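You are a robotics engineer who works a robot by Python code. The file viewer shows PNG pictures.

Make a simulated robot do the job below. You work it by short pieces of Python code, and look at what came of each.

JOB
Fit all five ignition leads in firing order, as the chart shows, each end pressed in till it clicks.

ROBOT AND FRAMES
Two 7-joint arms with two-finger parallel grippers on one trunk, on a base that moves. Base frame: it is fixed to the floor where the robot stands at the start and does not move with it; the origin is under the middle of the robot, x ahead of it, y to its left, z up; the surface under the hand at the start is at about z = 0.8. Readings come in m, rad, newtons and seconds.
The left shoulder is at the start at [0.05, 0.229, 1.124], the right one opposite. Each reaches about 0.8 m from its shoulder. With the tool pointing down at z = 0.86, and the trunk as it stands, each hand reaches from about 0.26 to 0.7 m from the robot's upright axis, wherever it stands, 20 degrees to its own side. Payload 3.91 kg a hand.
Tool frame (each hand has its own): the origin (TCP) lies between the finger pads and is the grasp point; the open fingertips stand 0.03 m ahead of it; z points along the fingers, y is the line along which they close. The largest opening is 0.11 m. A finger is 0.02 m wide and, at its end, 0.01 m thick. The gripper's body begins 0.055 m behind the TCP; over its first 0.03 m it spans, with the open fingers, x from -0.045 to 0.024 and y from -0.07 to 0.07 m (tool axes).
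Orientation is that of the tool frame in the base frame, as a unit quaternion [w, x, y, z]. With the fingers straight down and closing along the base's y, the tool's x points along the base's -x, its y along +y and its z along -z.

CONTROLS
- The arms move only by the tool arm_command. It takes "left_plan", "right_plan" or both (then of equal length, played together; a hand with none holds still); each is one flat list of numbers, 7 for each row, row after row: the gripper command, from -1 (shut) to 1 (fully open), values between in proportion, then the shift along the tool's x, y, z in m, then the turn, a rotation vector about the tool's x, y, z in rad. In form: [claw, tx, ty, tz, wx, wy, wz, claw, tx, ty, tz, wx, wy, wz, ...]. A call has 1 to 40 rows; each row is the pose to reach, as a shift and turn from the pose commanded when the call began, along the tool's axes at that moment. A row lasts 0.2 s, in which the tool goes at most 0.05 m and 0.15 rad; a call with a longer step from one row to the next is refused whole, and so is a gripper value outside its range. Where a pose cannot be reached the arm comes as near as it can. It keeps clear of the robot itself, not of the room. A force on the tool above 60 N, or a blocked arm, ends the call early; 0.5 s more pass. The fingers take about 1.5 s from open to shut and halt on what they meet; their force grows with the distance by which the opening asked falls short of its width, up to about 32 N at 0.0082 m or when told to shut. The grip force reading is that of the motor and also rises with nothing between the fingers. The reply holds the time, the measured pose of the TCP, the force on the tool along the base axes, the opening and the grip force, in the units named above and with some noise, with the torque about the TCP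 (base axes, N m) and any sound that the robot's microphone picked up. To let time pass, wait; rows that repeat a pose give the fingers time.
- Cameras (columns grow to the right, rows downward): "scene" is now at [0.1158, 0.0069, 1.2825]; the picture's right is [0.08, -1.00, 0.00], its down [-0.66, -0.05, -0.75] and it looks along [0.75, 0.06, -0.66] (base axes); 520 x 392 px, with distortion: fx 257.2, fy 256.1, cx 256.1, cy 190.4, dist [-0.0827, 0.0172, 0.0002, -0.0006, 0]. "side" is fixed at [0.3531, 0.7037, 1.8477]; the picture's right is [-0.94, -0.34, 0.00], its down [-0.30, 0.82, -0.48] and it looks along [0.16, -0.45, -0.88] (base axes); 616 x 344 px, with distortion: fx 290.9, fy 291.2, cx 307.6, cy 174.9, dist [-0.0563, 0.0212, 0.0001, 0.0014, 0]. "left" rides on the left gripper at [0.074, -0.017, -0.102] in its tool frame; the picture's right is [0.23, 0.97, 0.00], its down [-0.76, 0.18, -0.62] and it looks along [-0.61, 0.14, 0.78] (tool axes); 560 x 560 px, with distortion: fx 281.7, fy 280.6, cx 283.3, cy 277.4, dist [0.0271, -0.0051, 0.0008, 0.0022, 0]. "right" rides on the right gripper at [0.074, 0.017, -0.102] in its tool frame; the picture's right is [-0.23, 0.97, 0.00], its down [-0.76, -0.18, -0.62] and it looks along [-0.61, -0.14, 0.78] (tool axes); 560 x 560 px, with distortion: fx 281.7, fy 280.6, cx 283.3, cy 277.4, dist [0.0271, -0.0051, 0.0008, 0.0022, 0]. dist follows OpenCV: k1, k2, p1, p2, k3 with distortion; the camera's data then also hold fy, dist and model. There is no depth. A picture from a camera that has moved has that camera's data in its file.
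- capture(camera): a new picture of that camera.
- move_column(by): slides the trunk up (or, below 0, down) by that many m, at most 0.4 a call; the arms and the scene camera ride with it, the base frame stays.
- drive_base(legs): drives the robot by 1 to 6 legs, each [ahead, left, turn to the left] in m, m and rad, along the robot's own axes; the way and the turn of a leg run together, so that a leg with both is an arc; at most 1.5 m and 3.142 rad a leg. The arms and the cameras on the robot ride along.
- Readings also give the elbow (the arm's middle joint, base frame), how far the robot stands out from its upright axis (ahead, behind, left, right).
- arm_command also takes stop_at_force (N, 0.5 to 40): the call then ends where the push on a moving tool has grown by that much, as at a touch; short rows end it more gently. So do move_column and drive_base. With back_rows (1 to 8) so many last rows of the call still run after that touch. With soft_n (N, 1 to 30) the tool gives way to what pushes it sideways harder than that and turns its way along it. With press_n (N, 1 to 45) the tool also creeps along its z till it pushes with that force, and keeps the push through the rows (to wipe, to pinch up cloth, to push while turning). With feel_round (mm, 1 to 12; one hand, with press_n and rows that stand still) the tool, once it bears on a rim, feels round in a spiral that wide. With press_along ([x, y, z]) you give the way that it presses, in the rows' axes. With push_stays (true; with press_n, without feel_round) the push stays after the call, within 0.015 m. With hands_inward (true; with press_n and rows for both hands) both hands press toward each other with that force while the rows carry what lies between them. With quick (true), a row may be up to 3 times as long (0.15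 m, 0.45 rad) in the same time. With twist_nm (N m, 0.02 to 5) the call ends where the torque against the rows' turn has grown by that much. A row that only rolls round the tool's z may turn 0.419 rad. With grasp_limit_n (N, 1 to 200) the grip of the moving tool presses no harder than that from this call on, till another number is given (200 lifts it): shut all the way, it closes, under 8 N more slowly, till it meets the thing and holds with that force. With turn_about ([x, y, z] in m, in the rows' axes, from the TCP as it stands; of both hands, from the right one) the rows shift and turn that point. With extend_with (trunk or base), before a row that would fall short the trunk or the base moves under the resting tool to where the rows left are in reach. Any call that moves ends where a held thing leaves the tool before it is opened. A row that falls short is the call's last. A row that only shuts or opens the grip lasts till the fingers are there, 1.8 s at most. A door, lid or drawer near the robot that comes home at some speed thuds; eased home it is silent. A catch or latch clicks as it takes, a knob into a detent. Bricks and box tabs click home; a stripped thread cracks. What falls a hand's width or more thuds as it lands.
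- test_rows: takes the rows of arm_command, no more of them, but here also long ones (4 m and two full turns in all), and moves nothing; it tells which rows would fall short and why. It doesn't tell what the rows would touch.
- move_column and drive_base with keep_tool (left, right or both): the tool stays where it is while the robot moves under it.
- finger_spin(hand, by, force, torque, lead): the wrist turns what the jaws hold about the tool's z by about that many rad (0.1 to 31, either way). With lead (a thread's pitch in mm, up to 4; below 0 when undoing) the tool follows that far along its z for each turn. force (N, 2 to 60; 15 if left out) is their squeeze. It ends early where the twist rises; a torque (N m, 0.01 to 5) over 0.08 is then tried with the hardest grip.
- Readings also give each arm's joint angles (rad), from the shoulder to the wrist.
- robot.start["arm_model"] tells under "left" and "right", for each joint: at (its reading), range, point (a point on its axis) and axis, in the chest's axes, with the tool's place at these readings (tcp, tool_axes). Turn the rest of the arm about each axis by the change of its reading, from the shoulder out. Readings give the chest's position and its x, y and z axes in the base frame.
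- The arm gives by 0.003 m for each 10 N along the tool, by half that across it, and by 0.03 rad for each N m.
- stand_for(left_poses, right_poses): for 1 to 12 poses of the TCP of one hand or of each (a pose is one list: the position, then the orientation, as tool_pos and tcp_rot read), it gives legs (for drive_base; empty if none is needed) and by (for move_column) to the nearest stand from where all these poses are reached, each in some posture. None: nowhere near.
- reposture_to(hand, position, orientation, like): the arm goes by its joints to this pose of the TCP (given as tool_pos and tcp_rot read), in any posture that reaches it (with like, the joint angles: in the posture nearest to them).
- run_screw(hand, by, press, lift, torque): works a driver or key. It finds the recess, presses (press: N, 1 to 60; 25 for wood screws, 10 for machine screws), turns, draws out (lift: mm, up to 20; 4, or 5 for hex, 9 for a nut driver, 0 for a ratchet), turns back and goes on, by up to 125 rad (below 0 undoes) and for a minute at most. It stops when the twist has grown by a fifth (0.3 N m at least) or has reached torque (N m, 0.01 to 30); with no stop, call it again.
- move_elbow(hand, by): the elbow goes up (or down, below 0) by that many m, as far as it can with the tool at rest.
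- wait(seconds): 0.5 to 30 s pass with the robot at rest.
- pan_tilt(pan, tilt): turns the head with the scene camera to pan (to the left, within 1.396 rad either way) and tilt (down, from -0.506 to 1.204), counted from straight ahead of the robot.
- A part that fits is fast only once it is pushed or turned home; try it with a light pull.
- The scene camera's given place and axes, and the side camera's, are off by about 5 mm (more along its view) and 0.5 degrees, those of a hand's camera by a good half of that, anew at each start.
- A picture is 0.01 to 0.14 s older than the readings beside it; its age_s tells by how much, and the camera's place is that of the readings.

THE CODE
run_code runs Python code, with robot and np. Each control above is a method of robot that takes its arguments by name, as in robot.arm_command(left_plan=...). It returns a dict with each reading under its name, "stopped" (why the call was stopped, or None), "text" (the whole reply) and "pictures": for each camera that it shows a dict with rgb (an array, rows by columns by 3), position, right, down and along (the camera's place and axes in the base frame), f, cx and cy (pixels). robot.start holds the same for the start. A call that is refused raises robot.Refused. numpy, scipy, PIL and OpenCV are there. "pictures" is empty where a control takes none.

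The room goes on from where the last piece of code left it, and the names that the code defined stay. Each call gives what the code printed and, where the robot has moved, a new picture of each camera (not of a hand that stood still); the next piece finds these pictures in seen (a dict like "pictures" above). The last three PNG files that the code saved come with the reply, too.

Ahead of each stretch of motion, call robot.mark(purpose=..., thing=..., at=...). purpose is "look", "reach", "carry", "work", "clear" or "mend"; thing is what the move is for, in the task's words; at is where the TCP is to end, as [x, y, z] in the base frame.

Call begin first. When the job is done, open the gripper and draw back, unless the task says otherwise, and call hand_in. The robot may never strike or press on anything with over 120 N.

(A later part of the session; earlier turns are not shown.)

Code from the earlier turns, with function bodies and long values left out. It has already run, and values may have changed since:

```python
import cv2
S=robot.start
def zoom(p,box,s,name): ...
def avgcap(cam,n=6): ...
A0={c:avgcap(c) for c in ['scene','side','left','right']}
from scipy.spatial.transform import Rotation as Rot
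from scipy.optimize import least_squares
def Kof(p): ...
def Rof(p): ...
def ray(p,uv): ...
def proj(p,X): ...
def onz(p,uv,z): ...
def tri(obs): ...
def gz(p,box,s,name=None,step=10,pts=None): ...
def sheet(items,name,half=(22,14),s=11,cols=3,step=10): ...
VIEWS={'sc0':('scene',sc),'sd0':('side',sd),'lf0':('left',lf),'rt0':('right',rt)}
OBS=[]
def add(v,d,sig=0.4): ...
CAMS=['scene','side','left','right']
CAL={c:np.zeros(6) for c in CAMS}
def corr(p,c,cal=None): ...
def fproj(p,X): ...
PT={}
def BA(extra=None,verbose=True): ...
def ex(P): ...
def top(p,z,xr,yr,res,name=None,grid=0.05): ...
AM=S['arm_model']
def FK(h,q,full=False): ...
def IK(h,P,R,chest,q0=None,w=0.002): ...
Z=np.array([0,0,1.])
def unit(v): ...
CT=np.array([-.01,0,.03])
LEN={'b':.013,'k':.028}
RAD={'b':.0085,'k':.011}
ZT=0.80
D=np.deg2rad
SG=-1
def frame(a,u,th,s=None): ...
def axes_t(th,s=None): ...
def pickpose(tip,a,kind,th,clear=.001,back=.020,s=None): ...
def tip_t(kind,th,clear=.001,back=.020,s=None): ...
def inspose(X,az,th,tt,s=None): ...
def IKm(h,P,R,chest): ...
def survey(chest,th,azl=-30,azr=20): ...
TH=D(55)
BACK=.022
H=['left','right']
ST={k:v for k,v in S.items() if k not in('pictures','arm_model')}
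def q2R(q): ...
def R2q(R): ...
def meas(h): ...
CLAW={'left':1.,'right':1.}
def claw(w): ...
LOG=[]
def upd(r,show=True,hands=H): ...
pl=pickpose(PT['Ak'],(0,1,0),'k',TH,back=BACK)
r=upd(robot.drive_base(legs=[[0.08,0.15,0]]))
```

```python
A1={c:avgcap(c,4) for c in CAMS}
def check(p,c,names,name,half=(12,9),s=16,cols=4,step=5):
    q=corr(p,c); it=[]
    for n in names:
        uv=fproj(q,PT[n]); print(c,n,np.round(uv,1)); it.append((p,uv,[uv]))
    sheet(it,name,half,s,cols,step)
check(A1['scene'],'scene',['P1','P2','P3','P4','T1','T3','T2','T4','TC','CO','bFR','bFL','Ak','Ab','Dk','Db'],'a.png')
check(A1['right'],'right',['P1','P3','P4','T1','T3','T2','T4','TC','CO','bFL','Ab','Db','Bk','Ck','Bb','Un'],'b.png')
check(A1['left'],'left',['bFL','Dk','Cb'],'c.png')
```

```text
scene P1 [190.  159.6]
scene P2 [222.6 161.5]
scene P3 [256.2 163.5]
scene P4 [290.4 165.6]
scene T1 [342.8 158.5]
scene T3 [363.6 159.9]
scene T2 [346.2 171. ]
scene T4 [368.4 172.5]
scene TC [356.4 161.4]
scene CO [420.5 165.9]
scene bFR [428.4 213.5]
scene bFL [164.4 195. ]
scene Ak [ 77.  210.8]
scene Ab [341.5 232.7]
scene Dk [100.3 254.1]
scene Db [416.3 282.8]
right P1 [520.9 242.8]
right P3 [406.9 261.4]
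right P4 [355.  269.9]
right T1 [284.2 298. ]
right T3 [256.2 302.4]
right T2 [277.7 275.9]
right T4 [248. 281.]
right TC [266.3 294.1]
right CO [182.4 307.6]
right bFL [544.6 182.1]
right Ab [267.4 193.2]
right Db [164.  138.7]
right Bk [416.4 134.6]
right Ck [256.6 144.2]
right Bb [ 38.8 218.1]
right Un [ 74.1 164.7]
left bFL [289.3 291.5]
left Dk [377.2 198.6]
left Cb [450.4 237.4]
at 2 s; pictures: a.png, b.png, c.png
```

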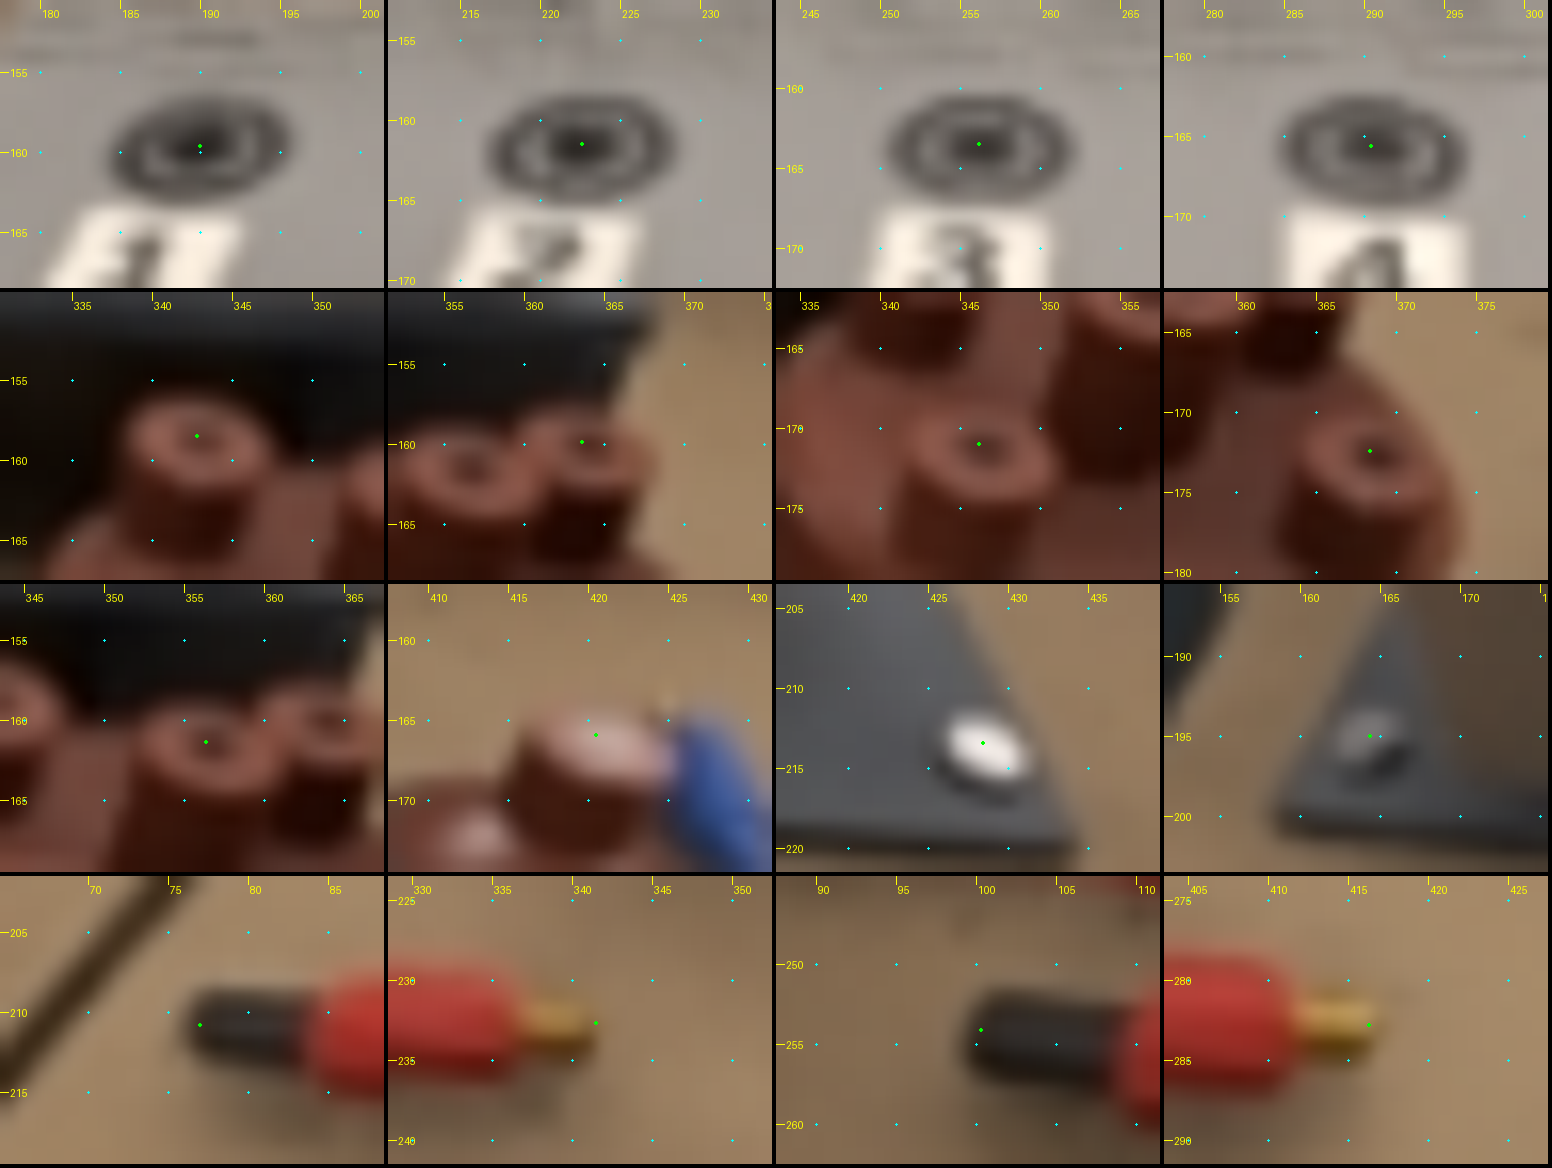

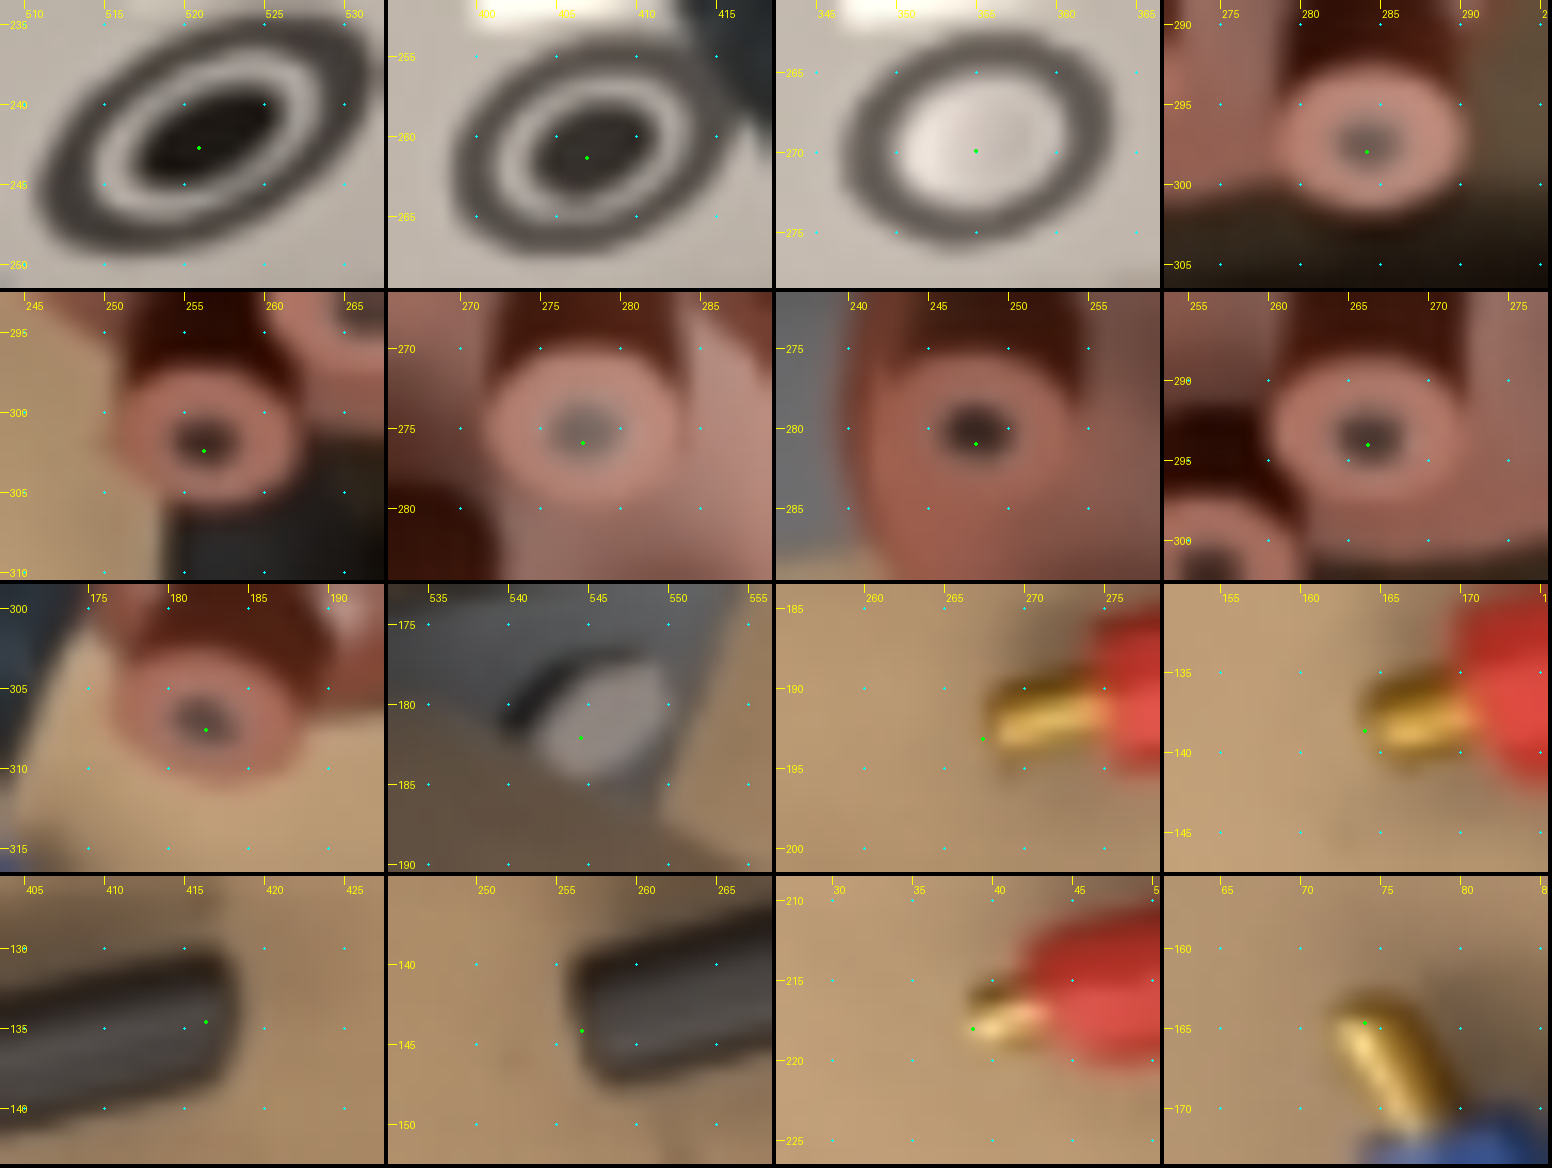

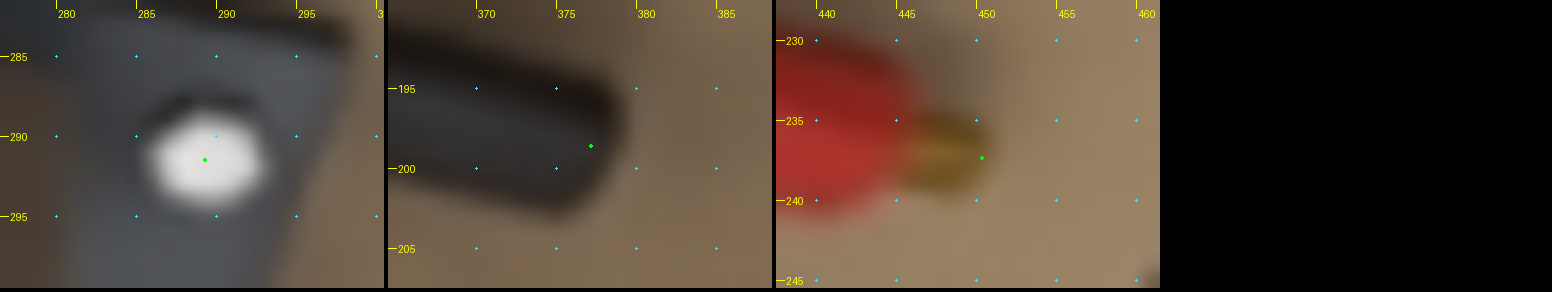

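```python
VIEWS.update(sc1=('scene',A1['scene']),rt1=('right',A1['right']),lf1=('left',A1['left']))
add('sc1',dict(P1=(189.9,159.7),P2=(222.5,161.6),P3=(256.2,163.6),P4=(290.5,165.7),T1=(343,158.8),T3=(363.8,160.2),T2=(346.5,171.5),T4=(368.8,172.8),TC=(356.7,161.6),bFR=(428.7,213.7),bFL=(164.2,194.8)),.25)
add('rt1',dict(P1=(521.5,242.2),P3=(407.4,260.9),P4=(355.2,269.2),T1=(284.2,297.5),T3=(256.3,301.8),T2=(277.7,275.2),T4=(248,280.2),TC=(266.3,293.6),CO=(182.2,307.1),bFL=(545.7,181.1)),.25)
add('rt1',dict(Ab=(267.9,192.4),Db=(164.1,138.2),Bk=(417,134),Ck=(256.6,143.6)),.6)
add('lf1',dict(bFL=(289.4,291.4)),.25); add('lf1',dict(Dk=(377.2,198.7)),.6)
add('sc1',dict(Ak=(77,210.7),Ab=(341.3,233.1),Dk=(100.3,254.4),Db=(416.2,283.2)),.6)
from scipy.sparse import lil_matrix
VOFF={}
def BA(extra=None,verbose=True,only=None):
    names=sorted({o[1] for o in OBS}); vs=list(VIEWS)
    X0=[PT[n] if n in PT else tri([(corr(VIEWS[v][1],VIEWS[v][0]),uv) for v,k,uv,s in OBS if k==n])[0] for n in names]
    x0=np.concatenate([CAL[c] for c in CAMS]+X0+[VOFF.get(v,np.zeros(6)) for v in vs]); n0=24+3*len(names)
    grp={v:[i for i,o in enumerate(OBS) if o[0]==v] for v in vs}
    idx=np.array([names.index(o[1]) for o in OBS]); UV=np.array([o[2] for o in OBS]); SGm=np.array([o[3] for o in OBS])[:,None]
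    def res(x):
        X=x[24:n0].reshape(-1,3); r=np.zeros((len(OBS),2)); e=[]
        for j,v in enumerate(vs):
            c,p=VIEWS[v]; i=CAMS.index(c); o=x[n0+6*j:n0+6*j+6]
            if grp[v]: r[grp[v]]=fproj(corr(p,c,{c:x[6*i:6*i+6]+o}),X[idx[grp[v]]])
            e+=list(o/np.array([.0005]*3+[.0012]*3))
        for i,c in enumerate(CAMS):
            m=1 if c in('scene','side') else .55
            e+=list(x[6*i:6*i+6]/(m*np.array([.003,.003,.005,.005,.005,.005])))
        if extra: e+=list(extra(dict(zip(names,X))))
        if 'excal' in globals(): e+=list(excal({c:x[6*i:6*i+6] for i,c in enumerate(CAMS)}))
        return np.r_[((r-UV)/SGm).ravel(),e]
    so=least_squares(res,x0,x_scale=1e-3,loss='soft_l1',f_scale=2,max_nfev=15)
    x=so.x
    for i,c in enumerate(CAMS): CAL[c]=x[6*i:6*i+6]
    for i,n in enumerate(names): PT[n]=x[24+3*i:27+3*i]
    for j,v in enumerate(vs): VOFF[v]=x[n0+6*j:n0+6*j+6]
    sg=np.sqrt(np.diag(np.linalg.inv(so.jac.T@so.jac+1e-3*np.eye(len(x)))))
    if verbose:
        for i,c in enumerate(CAMS): print(c,CAL[c],sg[6*i:6*i+6])
        for i,n in enumerate(names):
            if only is None or n in only: print(n,PT[n],sg[24+3*i:27+3*i])
        r=so.fun[:2*len(OBS)].reshape(-1,2)
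        print('rms',np.sqrt((r**2).mean()),[(o[0],o[1],np.round(q*o[3],1)) for o,q in zip(OBS,r) if np.abs(q).max()>2])
BA(ex)

from scipy.interpolate import CubicSpline, PchipInterpolator
from scipy.spatial.transform import RotationSpline
CMD={h:meas(h) for h in H}
def plan(way,vmax=.04,wmax=.13,nmin=2):
    """way: {hand:[(p,R,claw),...]} equal counts; smooth path through them"""
    hs=list(way); n=len(way[hs[0]])
    W={h:[(CMD[h][0],CMD[h][1],CLAW[h])]+[(np.array(w[0],float),w[1],w[2] if len(w)>2 else None) for w in way[h]] for h in hs}
    for h in hs:
        for i in range(1,n+1):
            if W[h][i][2] is None: W[h][i]=(W[h][i][0],W[h][i][1],W[h][i-1][2])
    d=[max(max(np.linalg.norm(W[h][i+1][0]-W[h][i][0])/vmax,Rot.from_matrix(W[h][i][1].T@W[h][i+1][1]).magnitude()/wmax,.05) for h in hs) for i in range(n)]
    s=np.r_[0,np.cumsum(d)]; ss=np.linspace(0,s[-1],400); F={}
    for h in hs:
        R0=W[h][0][1]
        rv=np.array([Rot.from_matrix(R0.T@w[1]).as_rotvec() for w in W[h]])
        F[h]=(PchipInterpolator(s,np.array([w[0] for w in W[h]])),PchipInterpolator(s,rv),[w[2] for w in W[h]])
    dl=np.max([np.maximum(np.linalg.norm(np.diff(F[h][0](ss),axis=0),axis=1)/vmax,np.linalg.norm(np.diff(F[h][1](ss),axis=0),axis=1)/wmax) for h in hs],0)+1e-9
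    L=np.r_[0,np.cumsum(dl)]
    N=max(nmin,int(np.ceil(L[-1])))
    while True:
        w=np.array([min(1,(i+1)/2.6,(N-i)/2.8) for i in range(N)])
        if w.sum()>=L[-1]: break
        N+=1
    u=np.interp(np.cumsum(w)/w.sum()*L[-1],L,ss)
    return {h:[(F[h][0](t),W[h][0][1]@Rot.from_rotvec(F[h][1](t)).as_matrix(),float(np.interp(t,s,F[h][2]))) for t in u] for h in hs}
def rows(P):
    out={}
    for h,L in P.items():
        p0,R0=CMD[h]; fl=[]
        for p,R,c in L: fl+=[float(c)]+[float(x) for x in R0.T@(p-p0)]+[float(x) for x in Rot.from_matrix(R0.T@R).as_rotvec()]
        out[h+'_plan']=fl
    return out
def test(P):
    r=robot.test_rows(**rows(P)); print(len(next(iter(P.values()))),'rows:',r['text']); return r
def run(P,show=True,**kw):
    r=upd(robot.arm_command(**rows(P),**kw),show,list(P))
    for h,L in P.items():
        p,R=meas(h); CLAW[h]=L[-1][2]
        e=p-L[-1][0]; er=Rot.from_matrix(R@L[-1][1].T).as_rotvec()
        if show: print('  ',h,'off',e,er)
        if r['stopped'] or 'press_n' in kw or 'soft_n' in kw or np.linalg.norm(e)>.004: CMD[h]=(p,R)
        else: CMD[h]=(L[-1][0]+.4*e,Rot.from_rotvec(.4*er).as_matrix()@L[-1][1])
    return r
csc=corr(A1['scene'],'scene')
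aAk=unit([0.017,1,0]); aAb=unit([-.017,-1,0])
pl=pickpose(PT['Ak'],aAk,'k',TH,back=BACK); pr=pickpose(PT['Ab'],aAb,'b',TH,back=BACK)
P=plan({'left':[(pl[0]+.04*Z,pl[1],claw(.044))],'right':[(pr[0]+.04*Z,pr[1],claw(.04))]})
test(P)
```

```text
scene [ 0.0002 -0.001   0.0001 -0.0061 -0.0003 -0.0023] [0.0017 0.0021 0.002  0.0032 0.0023 0.0019]
side [ 0.0018  0.0003  0.0007 -0.0001  0.0044  0.002 ] [0.0028 0.0025 0.0033 0.0024 0.0028 0.0028]
left [ 0.0007 -0.0006 -0.0011  0.0004  0.0014 -0.002 ] [0.0014 0.0014 0.0021 0.0024 0.0024 0.0024]
right [-0.      0.001   0.0022 -0.002   0.0001  0.0028] [0.0013 0.0014 0.0021 0.0025 0.0018 0.002 ]
Ab [ 0.5946 -0.0137  0.8082] [0.0023 0.0016 0.0027]
Ak [0.607  0.6628 0.8102] [0.0026 0.0027 0.0027]
Bb [ 0.5444 -0.4416  0.8083] [0.0027 0.0031 0.0029]
Bk [0.5577 0.2356 0.8102] [0.0021 0.0015 0.0027]
CO [ 0.7268 -0.2083  0.9215] [0.0028 0.0022 0.0027]
Cb [0.5186 0.6668 0.8082] [0.0023 0.0028 0.0027]
Ck [ 0.5125 -0.0094  0.8102] [0.0021 0.0016 0.0027]
Db [ 0.4723 -0.1491  0.808 ] [0.0021 0.0018 0.0027]
Dk [0.485  0.527  0.8101] [0.002  0.0021 0.0027]
P1 [0.7388 0.3762 0.896 ] [0.0024 0.0016 0.0024]
P2 [0.7368 0.2884 0.896 ] [0.0023 0.0015 0.0024]
P3 [0.7349 0.2005 0.896 ] [0.0023 0.0014 0.0024]
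P4 [0.7329 0.1126 0.896 ] [0.0023 0.0014 0.0024]
T1 [ 0.7575 -0.022   0.9097] [0.0024 0.0016 0.0024]
T2 [ 0.7037 -0.0211  0.9097] [0.0023 0.0015 0.0024]
T3 [ 0.7565 -0.0758  0.9096] [0.0024 0.0017 0.0024]
T4 [ 0.7028 -0.0749  0.9097] [0.0023 0.0016 0.0024]
TC [ 0.7301 -0.0484  0.9218] [0.0023 0.0016 0.0024]
Un [ 0.4747 -0.312   0.8093] [0.0028 0.003  0.0045]
bFL [0.6851 0.4481 0.8124] [0.0024 0.0018 0.0026]
bFR [ 0.6715 -0.2537  0.8124] [0.0026 0.0022 0.0026]
rms 0.34129842604160865 []
15 rows: every row is in reach
at 2 s; pictures: scene, side
```

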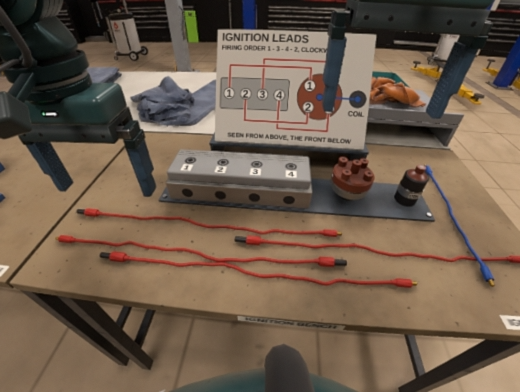

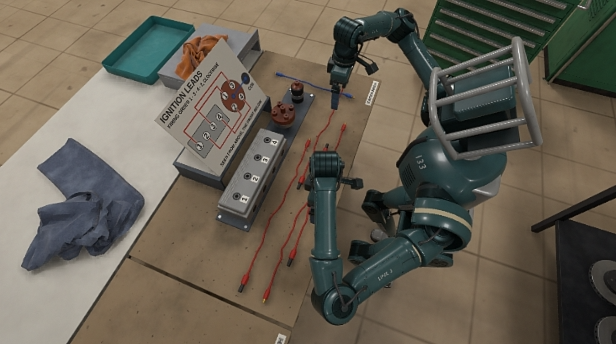

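```python
csd=corr(A1['side'],'side')
print(tri([(csc,(312,191)),(csd,(286,138.5))]),tri([(csc,(309.5,178.5)),(csd,(283,134.3))]),tri([(csc,(309,156.5)),(csd,(260.3,127.5))]))
def toolcam(p,h,pose=None):
    q=corr(p,h); P_,R_=pose or meas(h); q=dict(q)
    q['position']=R_.T@(q['position']-P_)
    for k in('right','down','along'): q[k]=R_.T@q[k]
    return q
tr=toolcam(A1['right'],'right'); tl=toolcam(A1['left'],'left')
NOM={}
for h in H:
    P_,R_=meas(h); p=A1[h]; q=dict(p); q['position']=R_.T@(p['position']-P_)
    q['right'],q['down'],q['along']=(R_.T@Rof(p)).T; NOM[h]=q; print(h,q['position'],q['right'],q['down'],q['along'])
for uv in [(57,350),(548,280),(0,440)]: print(onz(tr,uv,-.055))
def onpl(p,uv,n,d):
    o,r=ray(p,uv); n=np.array(n,float); return o+r*(d-o@n)/(r@n)
for uv in [(0,440),(0,447)]: print(onpl(tr,uv,[1,0,0],.024))
gz(A1['scene'],(270,140,390,215),10,'a.png')
gz(A1['right'],(370,170,560,310),7,'b.png')
gz(A1['scene'],(0,0,180,210),5,'c.png')
```

```text
(array([0.6731, 0.0596, 0.8652]), [array([-0.5,  0.4]), array([-0. , -0.4])]) (array([0.68  , 0.0687, 0.8998]), [array([-0.,  0.]), array([-0., -0.])]) (array([0.7846, 0.0619, 0.8923]), [array([-0.3,  0.2]), array([-0. , -0.2])])
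left [ 0.0718 -0.0169 -0.1011] [0.2282 0.9736 0.0036] [-0.7613  0.1807 -0.6227] [-0.607   0.1393  0.7824]
right [ 0.0736  0.017  -0.1019] [-0.2292  0.9734 -0.0006] [-0.7612 -0.1796 -0.6232] [-0.6067 -0.1424  0.7821]
[ 0.0262 -0.0541 -0.055 ]
[ 0.0226  0.0607 -0.055 ]
[-0.0147 -0.1117 -0.055 ]
[ 0.024  -0.0542 -0.0755]
[ 0.024  -0.0528 -0.077 ]
at 2 s; pictures: a.png, b.png, c.png
```

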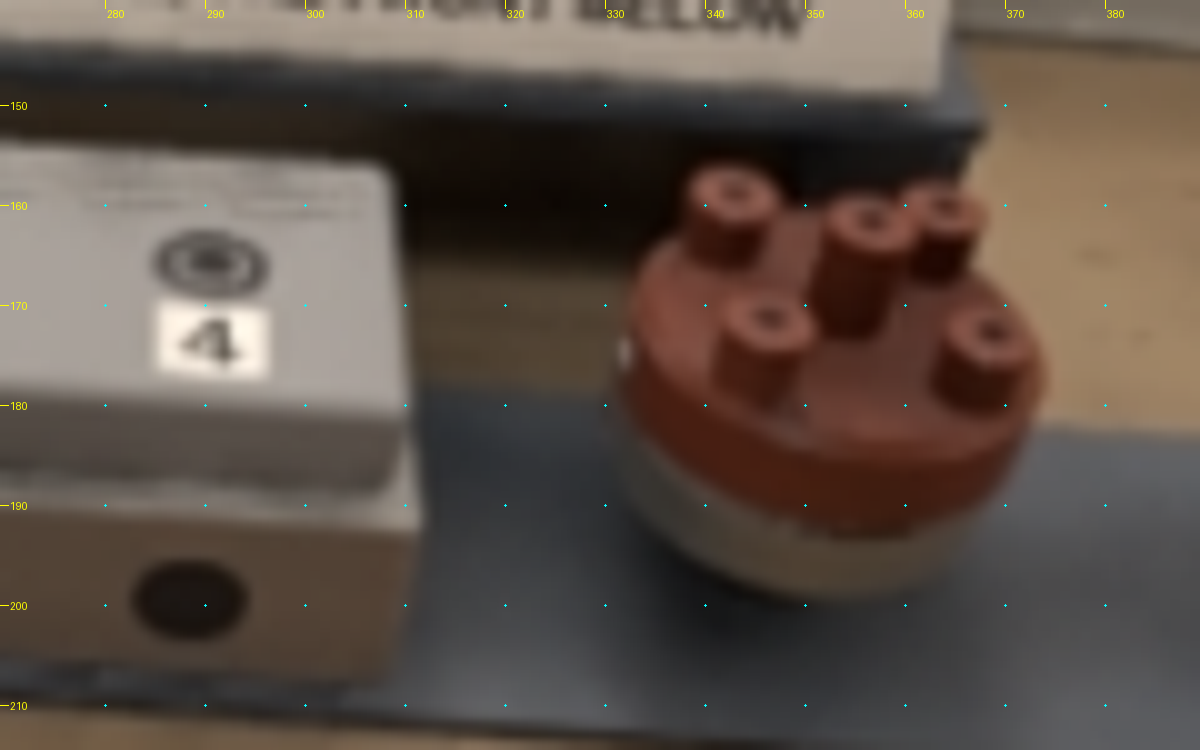

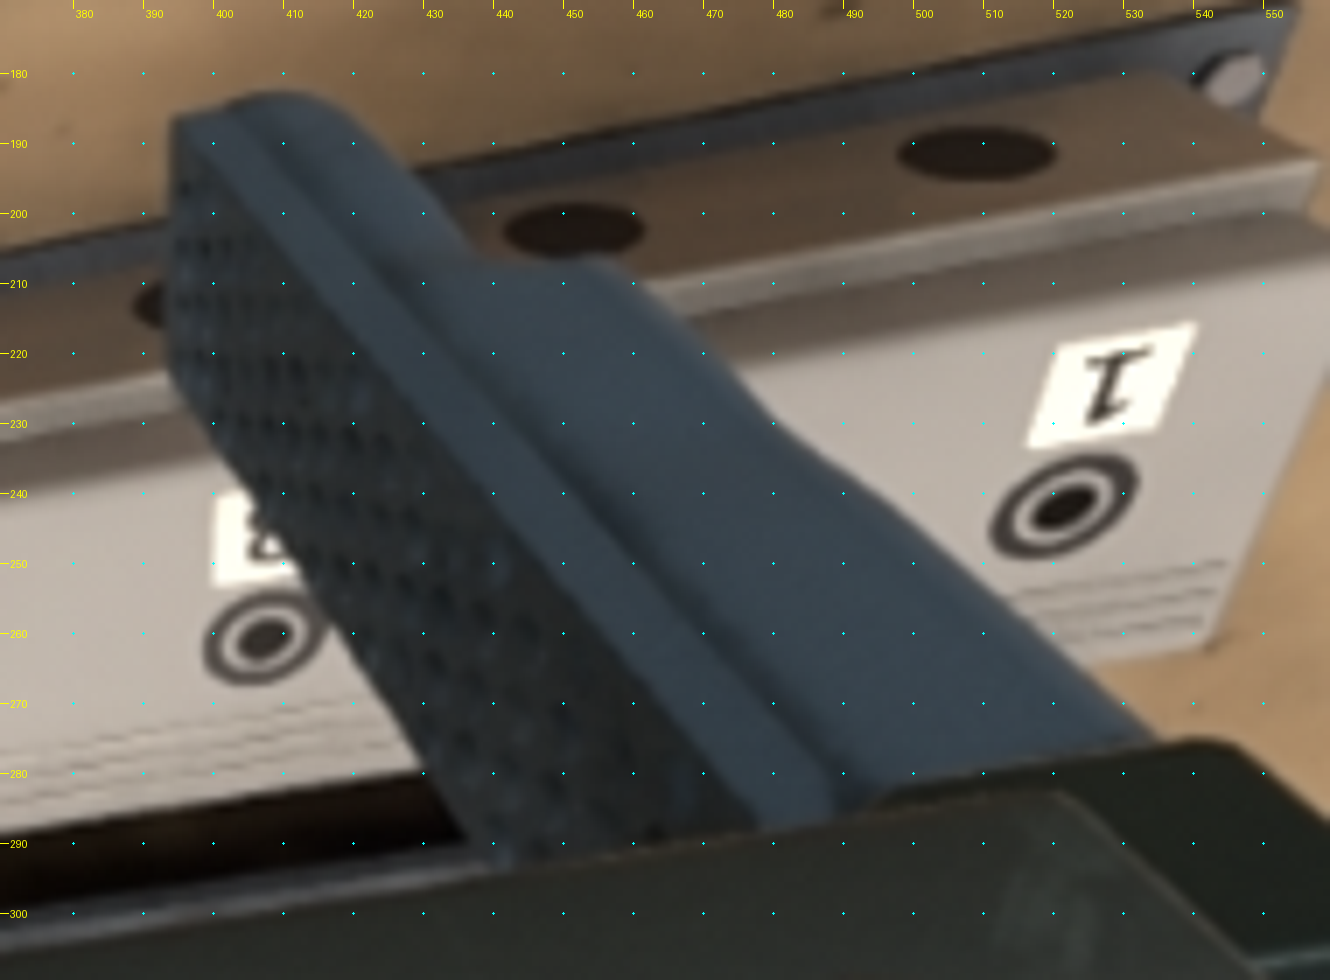

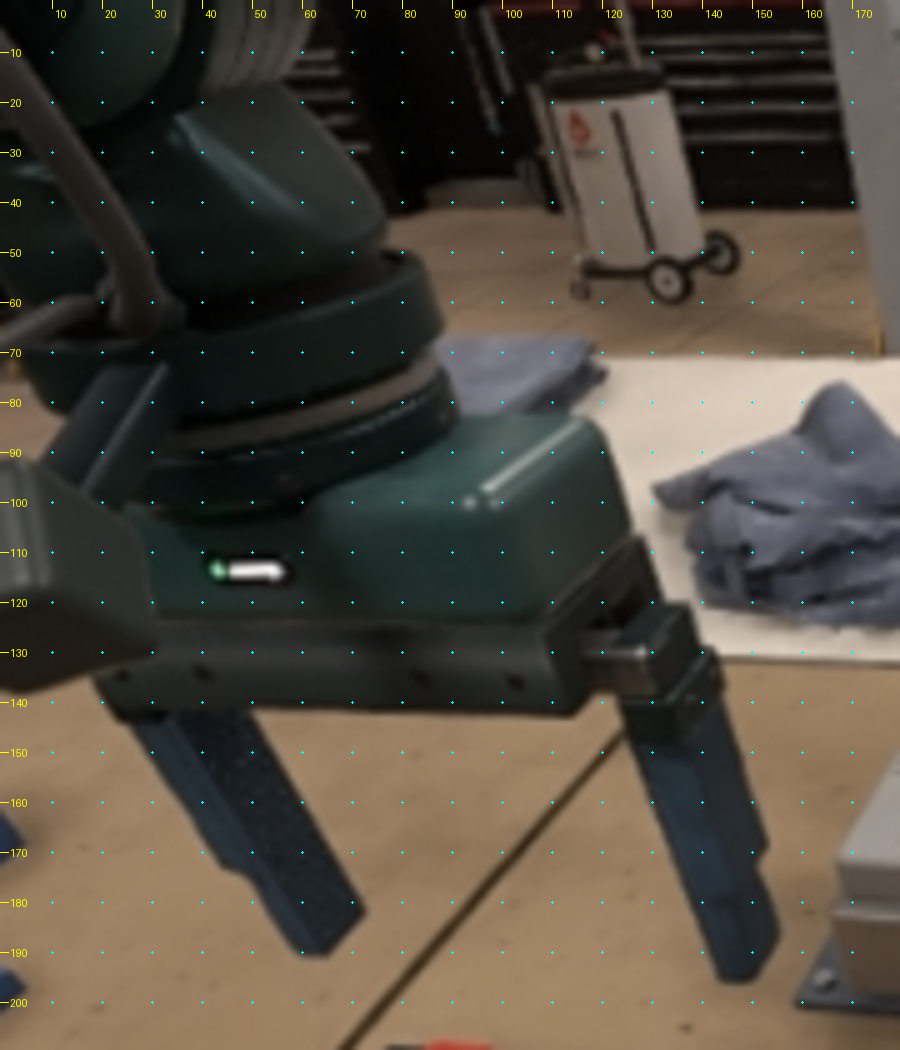

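```python
for h,t in(('right',tr),('left',tl)):
    print(h,[np.round(fproj(t,[x,y,.03]),1) for y in(-.055,.055) for x in(.01,-.01)])
sheet([(A1[h],fproj(t,[x,y,.03]),[fproj(t,[x,y,.03])]) for h,t in(('right',tr),('left',tl)) for y in(-.055,.055) for x in(.01,-.01)],'a.png',(16,14),12,4,5)
robot.mark(purpose='reach',thing='both ends of the ignition lead for cylinder 1',at=[float(x) for x in pl[0]])
r=run(P)
```

```text
right [array([178.4, 236.2]), array([194.4, 265.6]), array([392.2, 188.9]), array([391.9, 225.7])]
left [array([176. , 192.6]), array([176.1, 228.6]), array([387.2, 238.6]), array([371.4, 267.8])]
t 5.5 stopped: None | left joints allow a turn about the tool's z of: [1.92, -4.363] / right joints allow a turn about the tool's z of: [3.491, -2.443]
  left p [0.6071 0.6018 0.8699] F [-0.5 -0.1 -0.8] T [ 0.01 -0.01  0.  ] w 0.0457 g 0.0 q [ 1.43  0.9  -1.66  1.36 -2.16  1.63 -1.07]
  right p [0.5945 0.0316 0.872 ] F [-0.6 -0.2 -0.2] T [-0.01 -0.02  0.01] w 0.0413 g 0.1 q [ 1.71  0.06 -2.14  1.21 -1.5   1.65 -0.48]
   left off [ 0.0011 -0.002  -0.0014] [-0.005  -0.0038  0.001 ]
   right off [-0.0008  0.0013  0.0007] [ 0.0005  0.0039 -0.0035]
at 5 s; pictures: scene, right, left, side, a.png
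```

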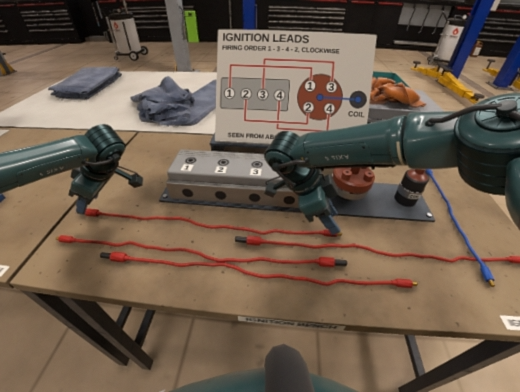

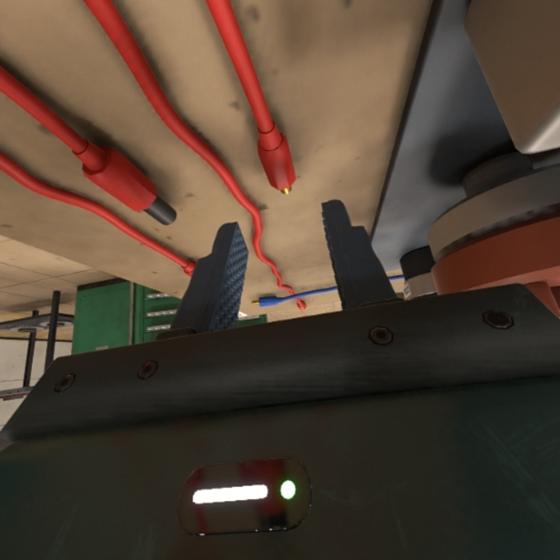

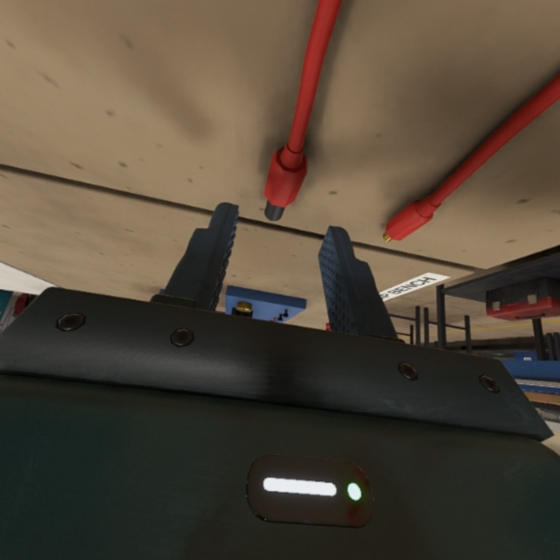

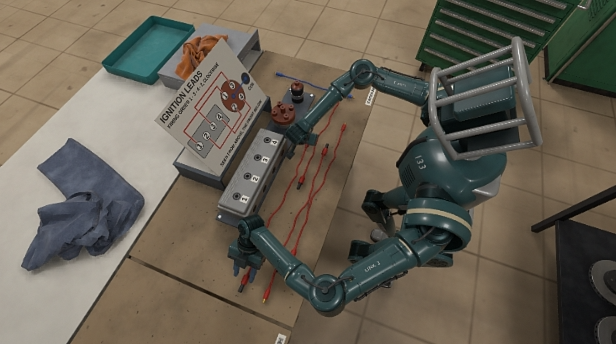

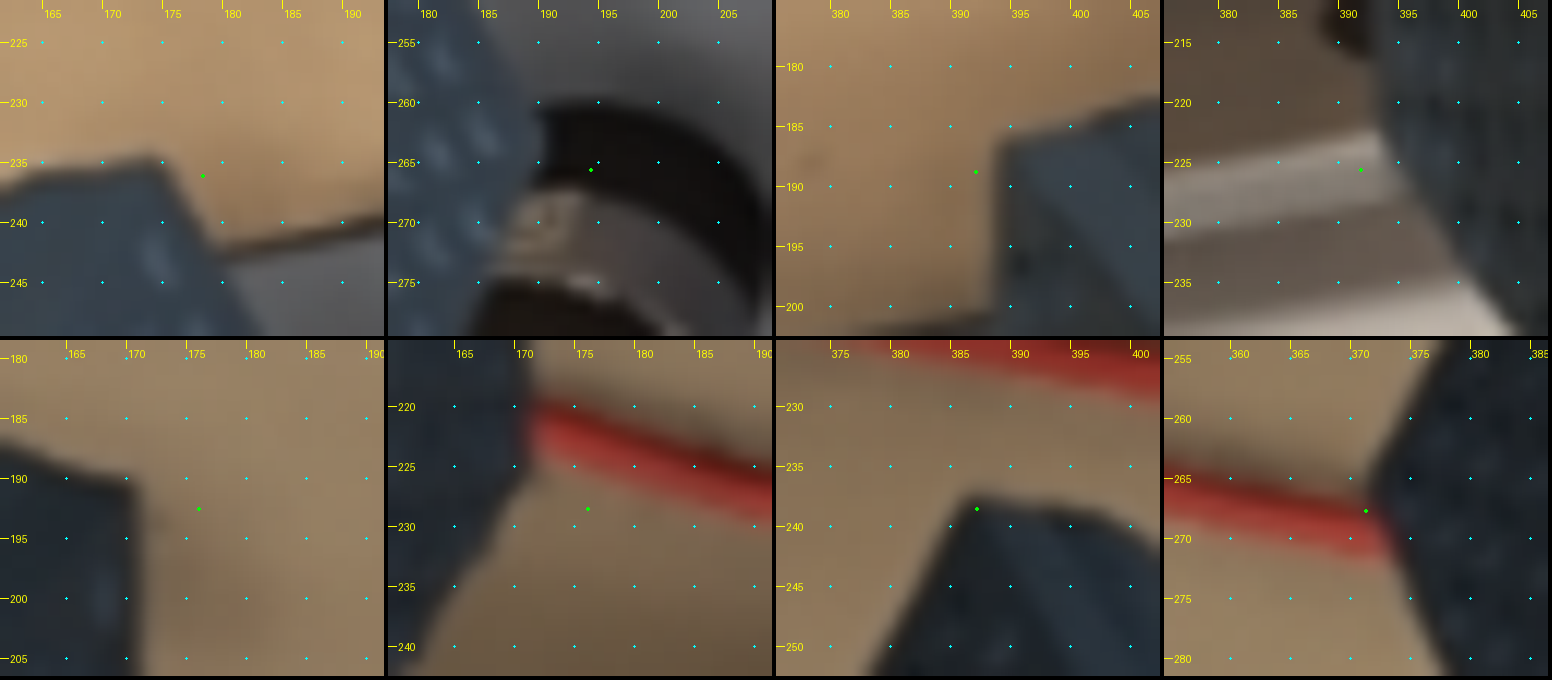

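```python
A2={c:avgcap(c,4) for c in CAMS}
Rn=np.array([[-.229,.9734,0],[-.7611,-.1792,-.6233],[-.6068,-.1425,.782]]).T
for h,sg in(('right',1),('left',-1)):
    q=dict(A2[h]); q['position']=np.array([.074,.0173*sg,-.1023])
    q['right']=np.array([-.229*sg,.9734,0]);q['down']=np.array([-.7611,-.1792*sg,-.6233]);q['along']=np.array([-.6068,-.1425*sg,.782]); q.pop('rgb'); NOM[h]=q
def tcp_from_cam(p,h):
    R=Rof(p)@Rof(NOM[h]).T; return p['position']-R@NOM[h]['position'],R
for Ai,L in((A0,S),(A1,LOG[0]),(A2,LOG[1])):
    for h in H:
        pc,Rc=tcp_from_cam(Ai[h],h); pm=np.array(L[h+'_tool_pos']); Rm=q2R(L[h+'_tcp_rot'])
        pf,Rf=FK(h,L[h+'_joint angles']); C=np.array(L['chest axes']).T; pf=C@pf+L['chest position']; Rf=C@Rf
        print(h,pm,'cam-meas',pc-pm,Rot.from_matrix(Rc@Rm.T).as_rotvec(),'fk-meas',pf-pm,Rot.from_matrix(Rf@Rm.T).as_rotvec())
    print(Ai['scene']['position'],L['chest position'])
FING={'right':[(175,234.4),(190.8,263.3),(393.7,186.1),(393.2,223.2)],'left':[(171.1,190.5),(171.2,226.5),(385.8,237.1),(371,266)]}
FP=np.array([[x,y,.03] for y in(-.0555,.0555) for x in(.01,-.01)])
def excal(cal):
    return np.concatenate([((fproj(corr(NOM[h],h,cal),FP)-np.array(FING[h]))/1.0).ravel() for h in H])
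gz(A2['right'],(240,100,360,240),8,'a.png'); gz(A2['left'],(210,130,450,260),6,'b.png'); gz(A2['right'],(60,120,210,290),7,'c.png')
```

```text
left [0.3514 0.2253 1.0972] cam-meas [ 0.0001 -0.0001 -0.0007] [-0.0038 -0.0008 -0.0034] fk-meas [-0.0007 -0.0005 -0.0012] [-0.0021  0.0005 -0.0021]
right [ 0.4027 -0.1096  1.1925] cam-meas [ 0.0002 -0.0002  0.0013] [-0.0009 -0.0005 -0.0001] fk-meas [-0.0001  0.0004  0.0011] [-0.0002 -0.0008 -0.0028]
[0.1158 0.0069 1.2825] [0.0002, -0.0001, 1.1238]
left [0.4296 0.3756 1.0973] cam-meas [ 0.0022  0.     -0.0012] [-0.0036 -0.0001 -0.0009] fk-meas [ 0.0006 -0.001  -0.0004] [-0.0035 -0.0002 -0.0007]
right [0.482  0.0409 1.1933] cam-meas [ 0.0004 -0.0002 -0.0004] [ 0.0005  0.     -0.0003] fk-meas [ 0.0004 -0.      0.001 ] [ 0.0003 -0.0009 -0.0034]
[0.1955 0.1567 1.2825] [0.0799, 0.1495, 1.1245]
left [0.6071 0.6018 0.8699] cam-meas [-0.0002  0.0027 -0.0005] [ 0.0004  0.0024 -0.0035] fk-meas [ 0.0008  0.0003 -0.0008] [-0.0004 -0.0007 -0.0013]
right [0.5945 0.0316 0.872 ] cam-meas [ 0.0011 -0.0019 -0.0006] [-0.0006 -0.0002  0.0031] fk-meas [ 0.0011 -0.001  -0.0005] [ 0.0006 -0.0001  0.0011]
[0.1957 0.1576 1.283 ] [0.0805, 0.1501, 1.1239]
at 5 s; pictures: a.png, b.png, c.png
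```

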